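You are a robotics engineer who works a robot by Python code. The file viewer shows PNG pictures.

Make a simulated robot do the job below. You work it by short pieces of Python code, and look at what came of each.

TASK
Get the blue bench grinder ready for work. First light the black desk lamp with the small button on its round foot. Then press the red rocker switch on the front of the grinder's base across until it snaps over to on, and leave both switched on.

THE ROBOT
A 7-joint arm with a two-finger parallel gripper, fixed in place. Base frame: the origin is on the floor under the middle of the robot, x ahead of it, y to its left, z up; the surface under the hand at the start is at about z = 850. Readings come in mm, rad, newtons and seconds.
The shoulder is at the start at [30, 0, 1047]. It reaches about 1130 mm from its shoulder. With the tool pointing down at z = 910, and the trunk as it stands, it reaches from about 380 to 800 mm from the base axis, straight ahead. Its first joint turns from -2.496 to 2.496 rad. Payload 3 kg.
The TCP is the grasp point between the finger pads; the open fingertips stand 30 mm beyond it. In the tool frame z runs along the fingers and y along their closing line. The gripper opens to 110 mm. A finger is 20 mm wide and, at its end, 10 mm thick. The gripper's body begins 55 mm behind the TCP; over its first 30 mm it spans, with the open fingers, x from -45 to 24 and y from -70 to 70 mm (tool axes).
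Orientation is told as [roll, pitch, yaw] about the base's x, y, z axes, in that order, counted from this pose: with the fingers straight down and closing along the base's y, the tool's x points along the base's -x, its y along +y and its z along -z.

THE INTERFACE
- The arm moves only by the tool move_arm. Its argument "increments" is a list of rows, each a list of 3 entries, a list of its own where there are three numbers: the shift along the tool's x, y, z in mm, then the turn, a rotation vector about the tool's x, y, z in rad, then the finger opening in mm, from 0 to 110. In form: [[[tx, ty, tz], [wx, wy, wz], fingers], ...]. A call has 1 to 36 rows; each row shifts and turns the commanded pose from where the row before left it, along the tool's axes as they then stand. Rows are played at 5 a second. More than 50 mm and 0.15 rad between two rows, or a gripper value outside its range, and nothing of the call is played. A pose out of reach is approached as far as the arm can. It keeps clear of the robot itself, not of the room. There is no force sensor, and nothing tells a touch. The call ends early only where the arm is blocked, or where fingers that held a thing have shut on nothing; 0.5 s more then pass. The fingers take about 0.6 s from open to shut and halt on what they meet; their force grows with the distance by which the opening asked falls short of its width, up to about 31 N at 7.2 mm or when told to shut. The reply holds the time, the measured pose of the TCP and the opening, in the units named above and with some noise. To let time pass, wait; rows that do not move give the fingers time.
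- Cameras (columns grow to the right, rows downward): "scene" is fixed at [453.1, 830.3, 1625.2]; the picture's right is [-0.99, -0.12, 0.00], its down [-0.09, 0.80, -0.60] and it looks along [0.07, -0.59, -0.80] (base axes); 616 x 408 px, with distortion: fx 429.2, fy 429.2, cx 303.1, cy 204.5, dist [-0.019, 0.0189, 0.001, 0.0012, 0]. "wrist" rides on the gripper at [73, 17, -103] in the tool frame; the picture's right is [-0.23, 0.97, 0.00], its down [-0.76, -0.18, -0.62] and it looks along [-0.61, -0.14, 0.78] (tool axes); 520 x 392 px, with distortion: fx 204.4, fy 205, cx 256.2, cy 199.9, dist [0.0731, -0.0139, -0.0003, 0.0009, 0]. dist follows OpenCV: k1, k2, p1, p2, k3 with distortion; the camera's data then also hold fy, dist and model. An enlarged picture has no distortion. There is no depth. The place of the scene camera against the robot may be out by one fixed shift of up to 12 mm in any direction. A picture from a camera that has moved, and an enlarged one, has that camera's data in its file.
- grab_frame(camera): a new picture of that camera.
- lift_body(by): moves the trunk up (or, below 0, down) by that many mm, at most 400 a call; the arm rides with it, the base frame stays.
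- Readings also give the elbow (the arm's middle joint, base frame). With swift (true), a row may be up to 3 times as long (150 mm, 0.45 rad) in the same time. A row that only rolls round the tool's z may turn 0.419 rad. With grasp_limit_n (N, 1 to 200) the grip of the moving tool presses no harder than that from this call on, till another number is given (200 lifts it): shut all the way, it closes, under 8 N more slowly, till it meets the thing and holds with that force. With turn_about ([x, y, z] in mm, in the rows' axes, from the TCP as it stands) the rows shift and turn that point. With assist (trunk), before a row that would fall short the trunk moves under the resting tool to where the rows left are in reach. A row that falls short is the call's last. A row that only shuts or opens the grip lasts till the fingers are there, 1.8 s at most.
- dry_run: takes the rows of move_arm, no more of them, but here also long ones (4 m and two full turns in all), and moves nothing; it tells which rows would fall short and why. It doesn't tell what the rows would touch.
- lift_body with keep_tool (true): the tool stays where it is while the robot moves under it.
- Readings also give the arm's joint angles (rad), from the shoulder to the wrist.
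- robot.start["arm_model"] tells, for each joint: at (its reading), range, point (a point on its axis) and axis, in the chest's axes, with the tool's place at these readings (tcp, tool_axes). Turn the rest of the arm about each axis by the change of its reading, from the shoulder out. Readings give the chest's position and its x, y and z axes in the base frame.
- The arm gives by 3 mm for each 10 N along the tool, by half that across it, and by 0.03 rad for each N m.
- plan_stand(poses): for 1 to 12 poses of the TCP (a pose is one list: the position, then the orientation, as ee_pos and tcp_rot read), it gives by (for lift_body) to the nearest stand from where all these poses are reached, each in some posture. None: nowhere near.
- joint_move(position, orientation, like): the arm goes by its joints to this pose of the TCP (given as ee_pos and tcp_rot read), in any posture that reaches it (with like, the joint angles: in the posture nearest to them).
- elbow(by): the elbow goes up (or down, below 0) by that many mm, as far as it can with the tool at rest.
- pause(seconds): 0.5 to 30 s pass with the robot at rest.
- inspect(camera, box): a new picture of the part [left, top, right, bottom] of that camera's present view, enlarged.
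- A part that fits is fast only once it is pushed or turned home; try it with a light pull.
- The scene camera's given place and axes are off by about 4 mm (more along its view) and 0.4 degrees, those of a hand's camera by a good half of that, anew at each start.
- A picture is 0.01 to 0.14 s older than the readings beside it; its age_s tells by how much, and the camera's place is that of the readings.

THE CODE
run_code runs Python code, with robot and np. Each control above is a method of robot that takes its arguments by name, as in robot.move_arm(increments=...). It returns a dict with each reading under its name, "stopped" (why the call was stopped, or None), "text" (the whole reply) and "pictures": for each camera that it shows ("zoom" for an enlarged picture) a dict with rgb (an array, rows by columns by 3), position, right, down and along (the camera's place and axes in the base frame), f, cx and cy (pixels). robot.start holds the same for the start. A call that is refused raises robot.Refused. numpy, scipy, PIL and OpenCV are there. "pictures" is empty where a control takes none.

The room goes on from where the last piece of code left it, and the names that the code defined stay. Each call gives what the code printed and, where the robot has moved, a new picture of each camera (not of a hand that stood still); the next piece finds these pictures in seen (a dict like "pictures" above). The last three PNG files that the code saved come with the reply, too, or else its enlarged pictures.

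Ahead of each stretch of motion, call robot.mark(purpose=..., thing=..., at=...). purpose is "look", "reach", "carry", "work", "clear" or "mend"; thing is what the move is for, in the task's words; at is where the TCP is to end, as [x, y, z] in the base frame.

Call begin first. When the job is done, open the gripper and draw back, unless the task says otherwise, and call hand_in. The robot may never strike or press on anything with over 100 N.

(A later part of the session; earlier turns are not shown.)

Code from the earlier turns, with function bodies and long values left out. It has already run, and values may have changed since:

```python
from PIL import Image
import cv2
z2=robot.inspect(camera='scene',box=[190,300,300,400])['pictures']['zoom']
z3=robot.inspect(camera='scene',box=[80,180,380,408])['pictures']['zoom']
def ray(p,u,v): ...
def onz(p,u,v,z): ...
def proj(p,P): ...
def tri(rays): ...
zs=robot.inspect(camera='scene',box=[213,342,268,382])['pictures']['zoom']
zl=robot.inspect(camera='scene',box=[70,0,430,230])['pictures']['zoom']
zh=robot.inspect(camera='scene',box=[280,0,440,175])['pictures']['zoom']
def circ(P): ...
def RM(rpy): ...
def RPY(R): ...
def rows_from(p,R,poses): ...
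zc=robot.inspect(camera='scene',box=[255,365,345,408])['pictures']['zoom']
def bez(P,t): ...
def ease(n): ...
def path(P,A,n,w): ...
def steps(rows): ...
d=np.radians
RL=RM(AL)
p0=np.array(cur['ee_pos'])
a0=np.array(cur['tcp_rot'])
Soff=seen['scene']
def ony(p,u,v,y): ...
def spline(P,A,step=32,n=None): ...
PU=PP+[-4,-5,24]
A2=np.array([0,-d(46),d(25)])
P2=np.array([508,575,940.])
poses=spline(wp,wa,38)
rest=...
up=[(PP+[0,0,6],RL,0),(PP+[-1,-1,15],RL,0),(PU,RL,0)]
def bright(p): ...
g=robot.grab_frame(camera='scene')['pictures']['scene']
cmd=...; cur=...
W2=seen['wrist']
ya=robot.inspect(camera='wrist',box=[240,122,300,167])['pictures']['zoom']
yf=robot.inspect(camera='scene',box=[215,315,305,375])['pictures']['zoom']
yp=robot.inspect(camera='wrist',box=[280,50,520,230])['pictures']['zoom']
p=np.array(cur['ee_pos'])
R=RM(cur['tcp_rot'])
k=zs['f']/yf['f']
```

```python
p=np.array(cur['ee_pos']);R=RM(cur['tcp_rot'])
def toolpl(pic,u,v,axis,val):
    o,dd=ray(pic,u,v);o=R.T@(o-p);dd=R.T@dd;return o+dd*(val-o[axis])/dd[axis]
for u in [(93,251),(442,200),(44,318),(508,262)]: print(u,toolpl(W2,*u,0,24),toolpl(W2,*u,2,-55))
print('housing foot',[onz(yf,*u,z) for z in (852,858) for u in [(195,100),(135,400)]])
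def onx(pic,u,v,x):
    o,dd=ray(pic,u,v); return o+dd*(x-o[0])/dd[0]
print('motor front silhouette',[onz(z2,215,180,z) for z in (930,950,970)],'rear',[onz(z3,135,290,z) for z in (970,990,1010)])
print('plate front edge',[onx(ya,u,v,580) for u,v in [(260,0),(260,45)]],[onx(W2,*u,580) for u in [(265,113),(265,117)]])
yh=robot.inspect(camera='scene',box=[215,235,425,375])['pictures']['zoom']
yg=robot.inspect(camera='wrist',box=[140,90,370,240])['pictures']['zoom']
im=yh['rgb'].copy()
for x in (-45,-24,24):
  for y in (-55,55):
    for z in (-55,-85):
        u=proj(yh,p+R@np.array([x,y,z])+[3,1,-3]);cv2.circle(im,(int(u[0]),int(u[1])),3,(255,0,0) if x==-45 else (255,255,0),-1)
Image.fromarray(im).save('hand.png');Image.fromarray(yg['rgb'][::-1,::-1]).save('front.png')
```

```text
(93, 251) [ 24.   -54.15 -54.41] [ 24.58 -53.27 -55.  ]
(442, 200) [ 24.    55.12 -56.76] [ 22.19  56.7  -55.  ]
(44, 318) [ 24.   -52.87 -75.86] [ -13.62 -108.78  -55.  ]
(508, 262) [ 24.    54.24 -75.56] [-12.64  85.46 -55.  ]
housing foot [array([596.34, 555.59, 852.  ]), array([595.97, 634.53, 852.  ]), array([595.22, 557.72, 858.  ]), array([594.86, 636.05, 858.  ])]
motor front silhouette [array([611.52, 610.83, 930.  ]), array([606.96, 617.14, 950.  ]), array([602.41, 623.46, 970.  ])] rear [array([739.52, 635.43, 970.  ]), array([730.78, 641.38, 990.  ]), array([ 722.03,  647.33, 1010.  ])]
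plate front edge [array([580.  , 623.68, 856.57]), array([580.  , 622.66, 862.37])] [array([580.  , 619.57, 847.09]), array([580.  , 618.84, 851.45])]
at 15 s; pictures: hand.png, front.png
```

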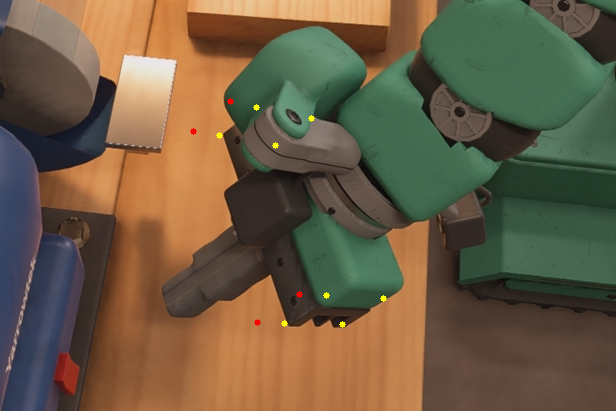

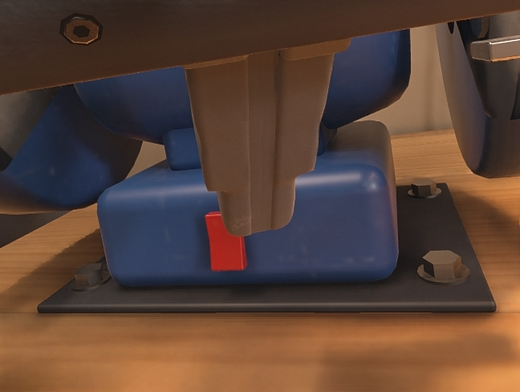

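```python
def tray(pic,u,v,p,R):
    o,dd=ray(pic,u,v);return R.T@(o-np.array(p)-[3,1,-3]),R.T@dd
Rs=RM(a0)
print('screw',tri([tray(zh,189,130,p0,Rs),tray(yh,293,116,p,R)]))
print('green low',tri([tray(zh,222,178,p0,Rs),tray(yh,245,160,p,R)]))
print('green far',tri([tray(zh,215,90,p0,Rs),tray(yh,310,30,p,R)]))
print('green far2',tri([tray(zh,205,140,p0,Rs),tray(yh,226,95,p,R)]))
print('box',tri([tray(zh,242,250,p0,Rs),tray(yh,243,242,p,R)]))
C=np.array([583.2,622.1,873.5]);TIP=np.array([-9,-6,29.5])
pts={'rail+':[24,55,-55],'rail+b':[24,55,-115],'rail+u':[-24,55,-55],'rail-':[-24,-55,-55],'box':[-45,0,-55],'cam':[84,35,-79],'cam2':[102,35,-104],'green':[-75,-85,-85],'green2':[-20,-85,-85],'lug':[-100,0,-130],'tiplow':[10,0,30]}
for tilt,yaw in ((46,25),(46,20),(50,22)):
    Q=RM([0,-d(tilt),d(yaw)]);T=C+[5,0,0]-Q@TIP;print(tilt,yaw,T)
    for k_,v in pts.items():
        P=T+Q@np.array(v);print('  ',k_,P,'pot',round(np.linalg.norm(P[:2]-[469,702])-39),'rest',round(np.linalg.norm(rest[:20]-P,axis=1).min()))
```

```text
screw (array([ -83.31,   -5.09, -146.47]), [2.5837204653845665, 2.5837204653845953])
green low (array([-60.99, -15.57, -98.24]), [5.660673522953031, 5.660673522953004])
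green far (array([ -68.13,  -43.73, -159.35]), [2.4908320247449796, 2.490832024745032])
green far2 (array([ -75.92,  -42.84, -110.91]), [4.907641683690766, 4.90764168369062])
box (array([-41.33,  12.38, -61.68]), [2.032732350602563, 2.032732350602651])
46 25 [560.77 615.93 887.52]
   rail+ [486.56 642.01 908.46] pot 24 rest 143
   rail+b [447.44 623.77 950.14] pot 42 rest 149
   rail+u [516.77 656.1  942.99] pot 27 rest 147
   rail- [563.26 556.41 942.99] pot 134 rest 49
   box [553.24 612.42 958.09] pot 84 rest 101
   cam [441.59 598.97 881.97] pot 68 rest 141
   cam2 [413.96 586.09 886.39] pot 89 rest 155
   green [ 588.49  535.07 1000.51] pot 166 rest 53
   green2 [553.86 518.92 960.95] pot 163 rest 13
   lug [ 538.97  605.76 1049.76] pot 80 rest 135
   tiplow [574.03 622.11 859.49] pot 93 rest 126
46 20 [560.33 618.34 887.52]
   rail+ [488.68 650.79 908.46] pot 16 rest 151
   rail+b [448.12 636.03 950.14] pot 30 rest 158
   rail+u [520.01 662.2  942.99] pot 26 rest 153
   rail- [557.63 558.83 942.99] pot 129 rest 49
   box [552.53 615.5  958.09] pot 81 rest 104
   cam [440.13 611.84 881.97] pot 56 rest 150
   cam2 [411.48 601.41 886.39] pot 77 rest 165
   green [ 580.9   535.37 1000.51] pot 162 rest 53
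   green2 [545.   522.31 960.95] pot 156 rest 13
   lug [ 537.73  610.12 1049.76] pot 76 rest 138
   tiplow [574.08 623.35 859.49] pot 92 rest 127
50 22 [559.64 617.03 885.57]
   rail+ [485.66 646.46 902.54] pot 19 rest 148
   rail+b [443.05 629.25 941.1 ] pot 38 rest 156
   rail+u [514.27 658.02 939.31] pot 24 rest 150
   rail- [555.48 556.03 939.31] pot 131 rest 47
   box [547.39 612.08 955.39] pot 80 rest 100
   cam [440.35 606.59 872.  ] pot 61 rest 150
   cam2 [411.87 595.08 874.28] pot 82 rest 164
   green [575.8  531.89 997.66] pot 162 rest 49
   green2 [543.02 518.64 955.53] pot 159 rest 8
   lug [ 526.9   603.8  1045.73] pot 75 rest 132
   tiplow [574.98 623.23 858.62] pot 93 rest 127
at 15 s; pictures: none, as the robot has not moved
```

```python
R2=RM(A2)
PG=C+[-8,0,1.5]-R2@TIP
poses=path([P2,[525,605,905],PG],[A2,A2],6,0)
rows=rows_from(*cmd,poses);print(PG,steps(rows))
robot.mark(purpose='reach',thing='red rocker switch of the blue bench grinder',at=[float(x) for x in PG])
cur=robot.move_arm(increments=rows);cmd=(PG,R2);print(cur['text'],cur['stopped'])
ya2=robot.inspect(camera='wrist',box=[205,125,292,190])['pictures']['zoom']
yf2=robot.inspect(camera='scene',box=[215,340,285,387])['pictures']['zoom']
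```

```text
[547.77 615.93 889.02] (np.float64(17.377360226350874), np.float64(5.858598605783229e-17))
clock: 16.3
ee_pos: [546.6, 615.8, 889.6]
tcp_rot: [-0.008, -0.801, 0.445]
width: 0.0
joint angles: [-1.241, 0.445, 0.194, 0.258, 1.522, -0.124, -1.281]
elbow: [287.7, 421.7, 1229.8]
joints allow a turn about the tool's z of: [5.585, -1.745]
trunk travel left (down, up): [-425.0, 65.0]
chest position: [0.4, 0.9, 1130.0]
chest axes: [[1.0, 0.0, -0.0005], [0.0, 1.0, -0.0001], [0.0005, 0.0001, 1.0]] None
at 16 s; pictures: scene, wrist, 057_zoom.png, 058_zoom.png
```

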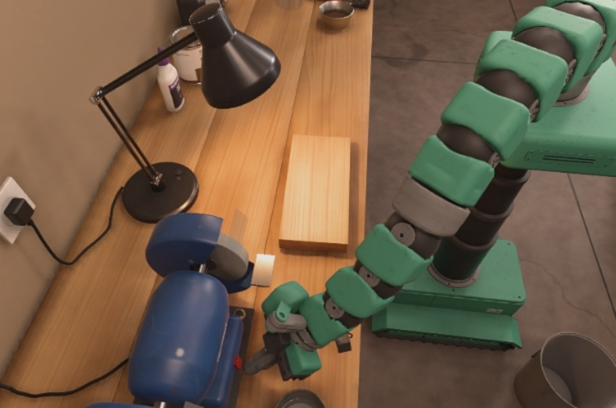

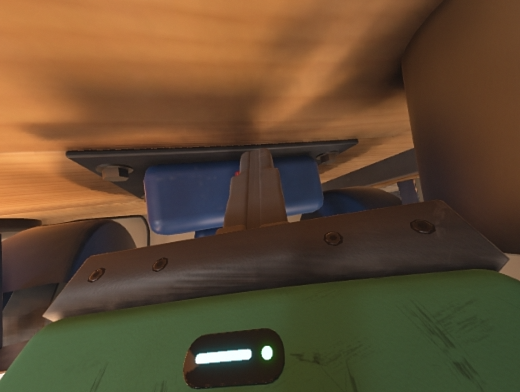

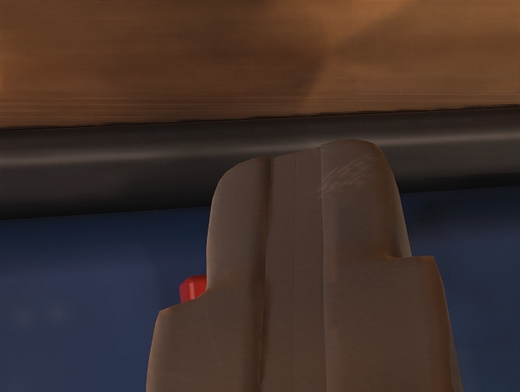

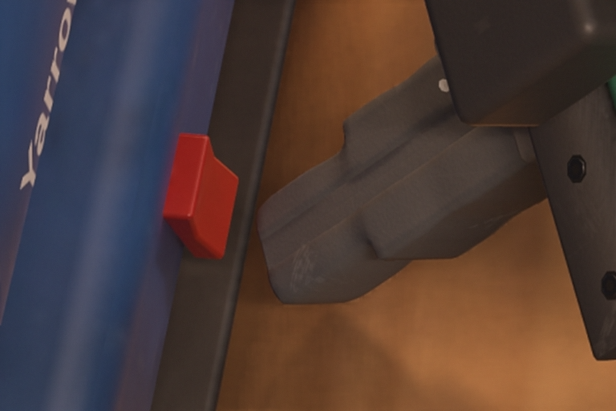

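```python
p=np.array(cur['ee_pos']);R=RM(cur['tcp_rot'])
t=p+R@TIP;print('tip',t,proj(ya2,t),proj(yf2,t))
b,e=tri([ray(ya2,192,277),ray(yf2,238,178)]);print('bot -y corner',b,e)
print('wrist only',tri([ray(ya2,192,277),ray(ya,191,101)]))
f,e=tri([ray(ya2,*(proj(ya2,t)-[7,9])),ray(yf2,260,220)]);print('tip seen',f,e,f-b)
f2,e=tri([ray(ya2,375,143),ray(yf2,352,300)]);print('low +y corner',f2,e,f2-b)
print('plate top edge',onx(ya2,100,160,582),onx(ya2,100,125,582))
```

```text
tip [574.03 621.97 875.56] [276.53 306.19] [282.62 206.04]
bot -y corner [585.42 614.86 867.6 ] [0.5442281455156981, 0.5442281455158735]
wrist only (array([581.24, 613.23, 868.82]), [0.18976617580215144, 0.18976617580217622])
tip seen [578.73 623.5  872.83] [0.8881348642197705, 0.8881348642198432] [-6.69  8.64  5.23]
low +y corner [559.65 633.5  860.12] [0.4973690038592325, 0.4973690038592978] [-25.77  18.64  -7.48]
plate top edge [582.   603.8  852.14] [582.   604.47 847.39]
at 16 s; pictures: none, as the robot has not moved
```

```python
PS=PG+[13.5,0,-1.5]
poses=[(PG+o,R2,0) for o in ([4,0,-1],[8,0,-1.5],[11,0,-1.5],[13.5,0,-1.5])]
robot.mark(purpose='work',thing='red rocker switch of the blue bench grinder',at=[float(x) for x in PS])
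cur=robot.move_arm(increments=rows_from(*cmd,poses));cmd=(PS,R2);print(PS,cur['text'],cur['stopped'])
yf3=robot.inspect(camera='scene',box=[215,340,285,387])['pictures']['zoom']
yw3=robot.inspect(camera='scene',box=[170,205,290,295])['pictures']['zoom']
```

```text
[561.27 615.93 887.52] clock: 17.4
ee_pos: [556.1, 615.3, 888.8]
tcp_rot: [-0.009, -0.795, 0.445]
width: 0.0
joint angles: [-1.196, 0.45, 0.166, 0.251, 1.597, -0.12, -1.342]
elbow: [297.4, 414.5, 1227.1]
joints allow a turn about the tool's z of: [5.585, -1.745]
trunk travel left (down, up): [-425.0, 65.0]
chest position: [-0.3, 0.1, 1130.8]
chest axes: [[1.0, 0.0, 0.0003], [0.0, 1.0, 0.0002], [-0.0003, -0.0002, 1.0]] None
at 17 s; pictures: scene, wrist, 061_zoom.png, 062_zoom.png
```

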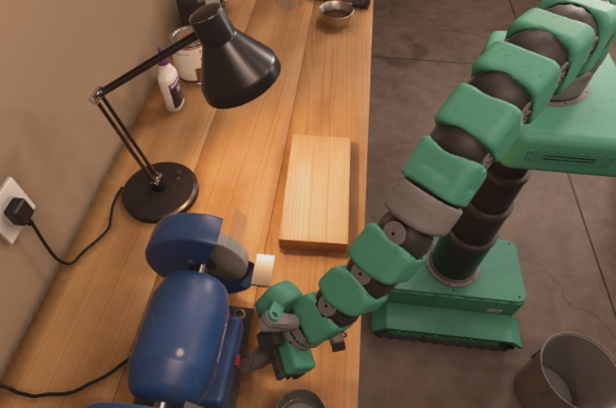

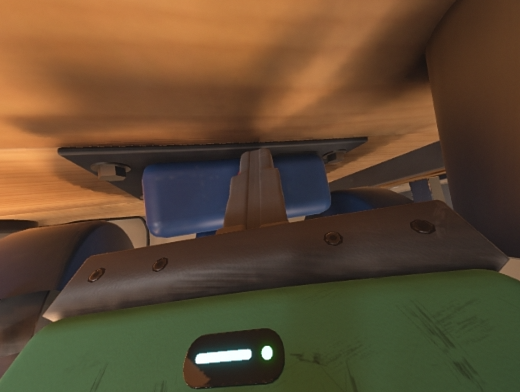

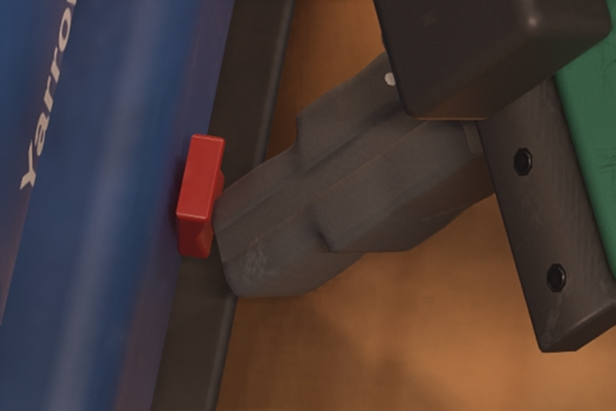

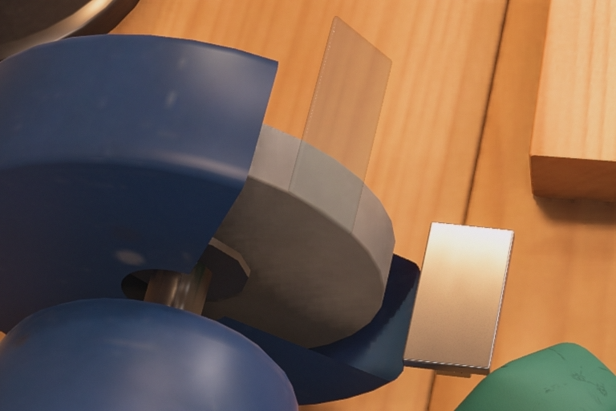

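```python
PE=np.array([440,565,1030.])
poses=path([PS,PS+[-45,-8,12],[490,580,975],PE],[A2,A2],10,lambda t:float(np.clip((t-0.55)/0.4,0,1)*110))
poses=[(a,b,w if w>13 else 0) for a,b,w in poses]
for a,b,w in poses:
    P=a+b@np.array([24,55,-55]);F=a+b@np.array([0,-w/2-12,30])
    print(a,round(w),'rail-pot',round(np.linalg.norm(P[:2]-[469,702])-39),round(P[2]),'finger-rest',round(np.linalg.norm(rest[:20]-F,axis=1).min()))
rows=rows_from(*cmd,poses);r=robot.dry_run(increments=rows);print(steps(rows),r['text'])
if 'every row is in reach' in r['text']:
    robot.mark(purpose='clear',thing='red rocker switch of the blue bench grinder',at=[float(x) for x in PE])
    cur=robot.move_arm(increments=rows);cmd=(PE,R2);print(cur['text'],cur['stopped'])
yf4=robot.inspect(camera='scene',box=[215,340,285,387])['pictures']['zoom']
Image.fromarray(np.hstack([x['rgb'][80:330,100:330] for x in (yf2,yf3,yf4)])).save('rocker.png')
w1=robot.inspect(camera='scene',box=[80,180,380,408])['pictures']['zoom']
Image.fromarray(np.hstack([cv2.resize(x['rgb'][60:230,200:400],None,fx=3,fy=3,interpolation=cv2.INTER_CUBIC) for x in (z3,w1)])).save('wheel.png')
l1=robot.inspect(camera='scene',box=[70,0,430,230])['pictures']['zoom']
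Image.fromarray(np.hstack([zl['rgb'],l1['rgb']])).save('lamp.png')
```

```text
[554.24 614.49 889.96] 0 rail-pot 23 911 finger-rest 113
[543.64 611.58 895.86] 0 rail-pot 25 917 finger-rest 108
[530.89 606.92 906.58] 0 rail-pot 31 928 finger-rest 100
[516.99 600.59 922.49] 0 rail-pot 41 943 finger-rest 89
[502.51 593.09 942.63] 0 rail-pot 53 964 finger-rest 82
[487.77 585.22 965.  ] 22 rail-pot 67 986 finger-rest 68
[473.15 577.89 987.05] 56 rail-pot 81 1008 finger-rest 55
[ 459.4   571.84 1006.35] 86 rail-pot 95 1027 finger-rest 58
[ 447.78  567.5  1021.06] 109 rail-pot 105 1042 finger-rest 69
[ 440.  565. 1030.] 110 rail-pot 113 1051 finger-rest 81
(np.float64(27.920238976268415), np.float64(1.0195711178425385e-16)) every row is in reach
clock: 22.0
ee_pos: [439.7, 563.6, 1028.4]
tcp_rot: [0.001, -0.803, 0.435]
width: 109.3
joint angles: [-1.346, 0.262, 0.283, 0.419, 1.182, -0.223, -1.056]
elbow: [245.5, 346.9, 1377.6]
joints allow a turn about the tool's z of: [4.363, -2.094]
trunk travel left (down, up): [-425.0, 65.0]
chest position: [1.2, 0.6, 1127.8]
chest axes: [[1.0, 0.0, -0.0004], [0.0, 1.0, -0.0001], [0.0004, 0.0001, 1.0]] None
at 22 s; pictures: scene, wrist, rocker.png, wheel.png, lamp.png
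```

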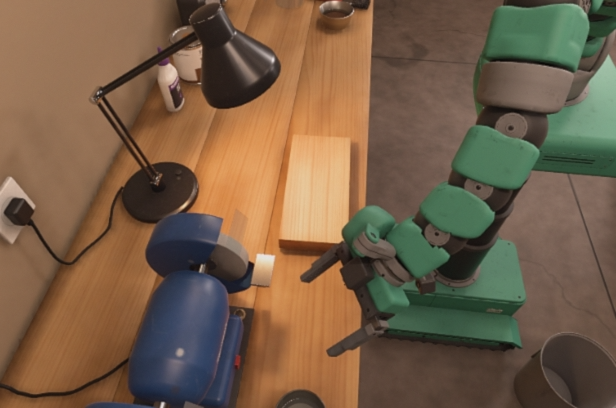

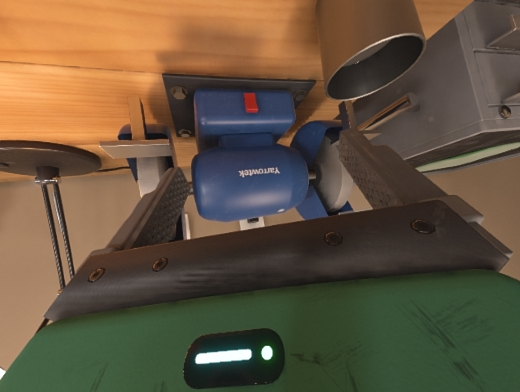

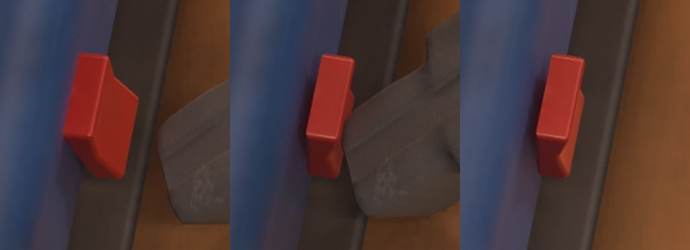

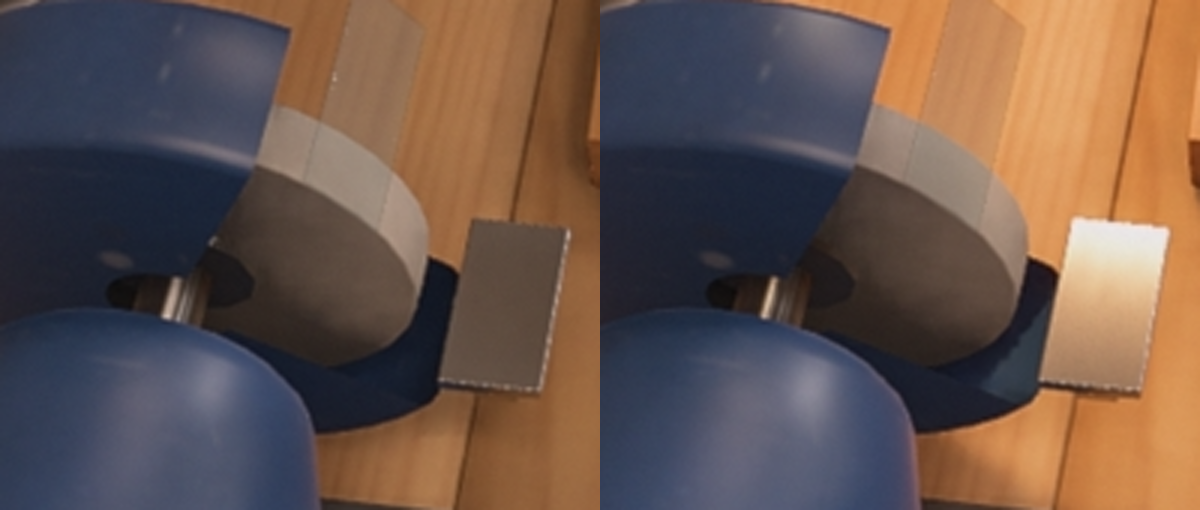

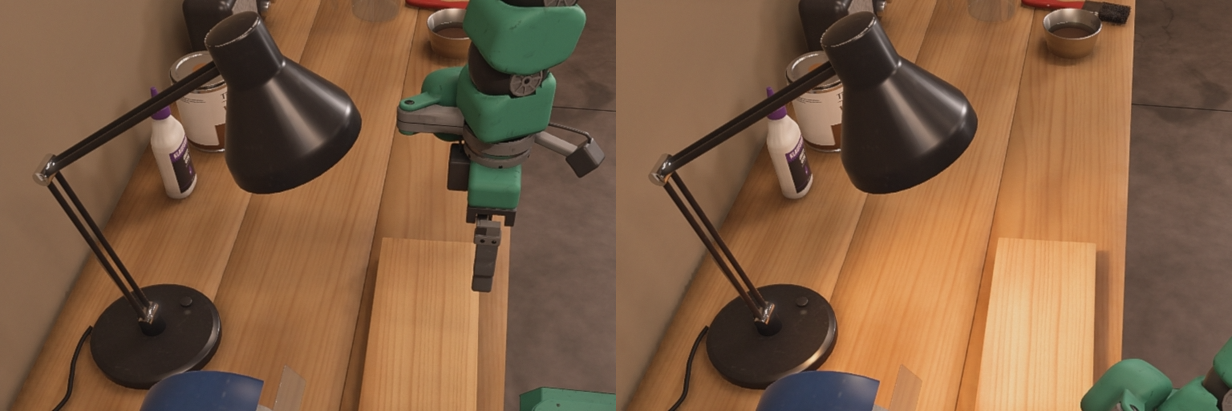

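```python
import time
ims=[]
for i in range(4):
    r=robot.inspect(camera='scene',box=[190,230,265,285]);print(r['text']);ims.append(r['pictures']['zoom']['rgb']);time.sleep(0.23)
g=[(255*(x/255.)**0.6).astype(np.uint8) for x in ims]
Image.fromarray(np.vstack([np.hstack(g[:2]),np.hstack(g[2:])])).save('spin.png')
c2=robot.inspect(camera='scene',box=[255,365,345,408])['pictures']['zoom']
Image.fromarray(np.hstack([zc['rgb'],c2['rgb']])).save('pot.png')
```

```text
7.45 times; it has an f, cx and cy of its own
7.45 times; it has an f, cx and cy of its own
7.45 times; it has an f, cx and cy of its own
7.45 times; it has an f, cx and cy of its own
at 26 s; pictures: spin.png, pot.png
```

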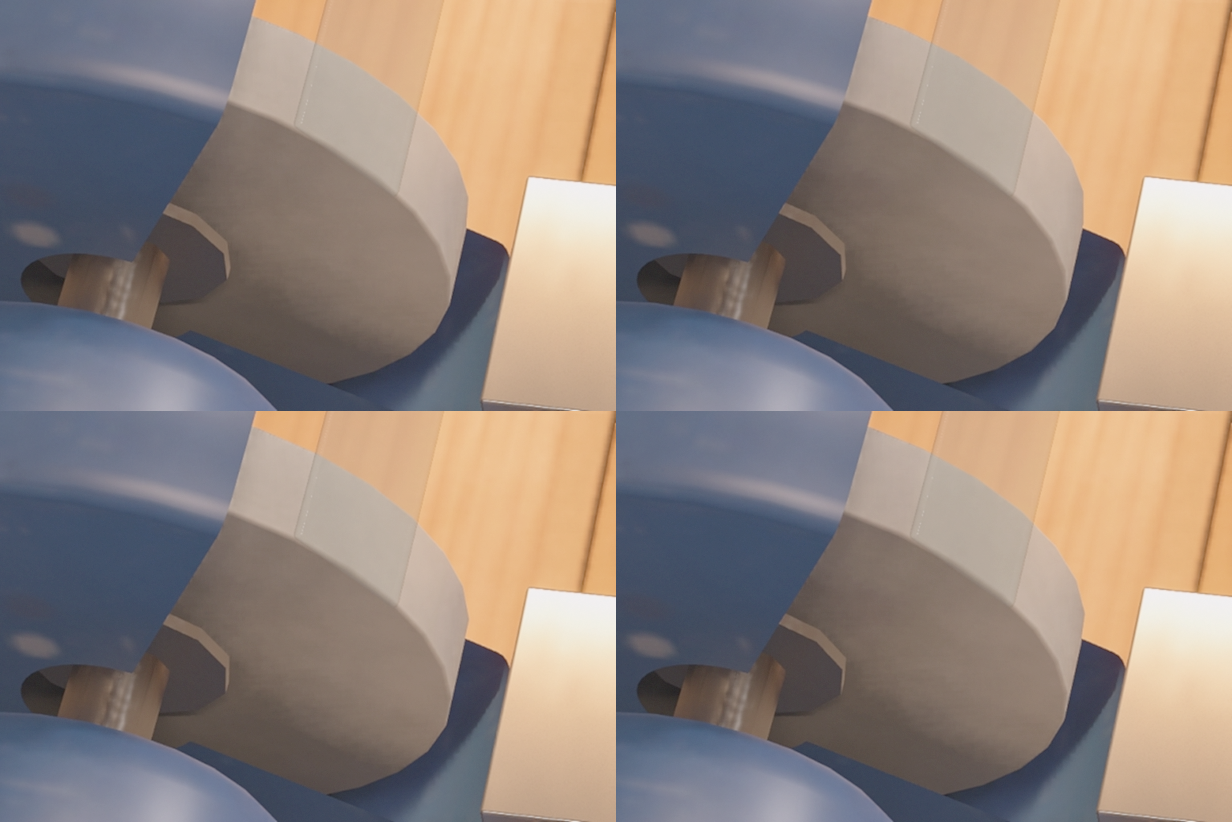

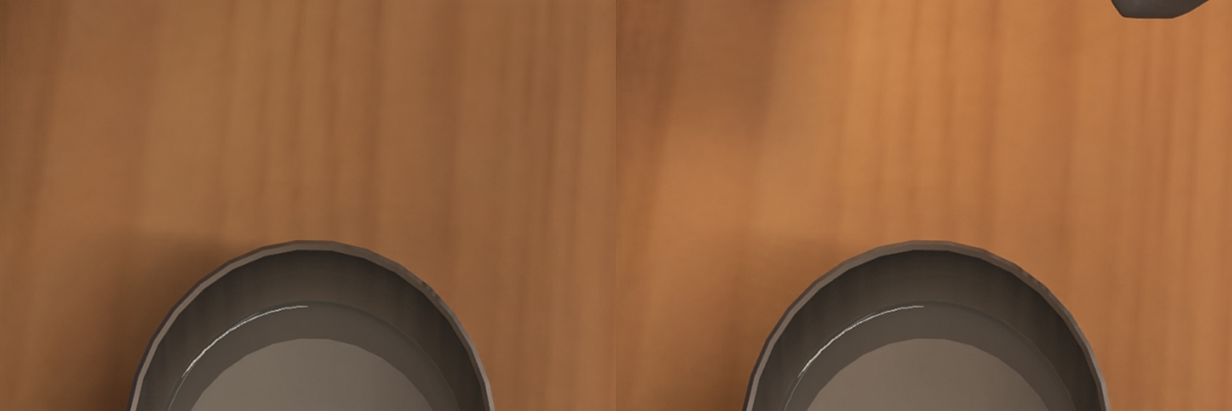

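Request:
hand_in()

```text
Handed in.
```

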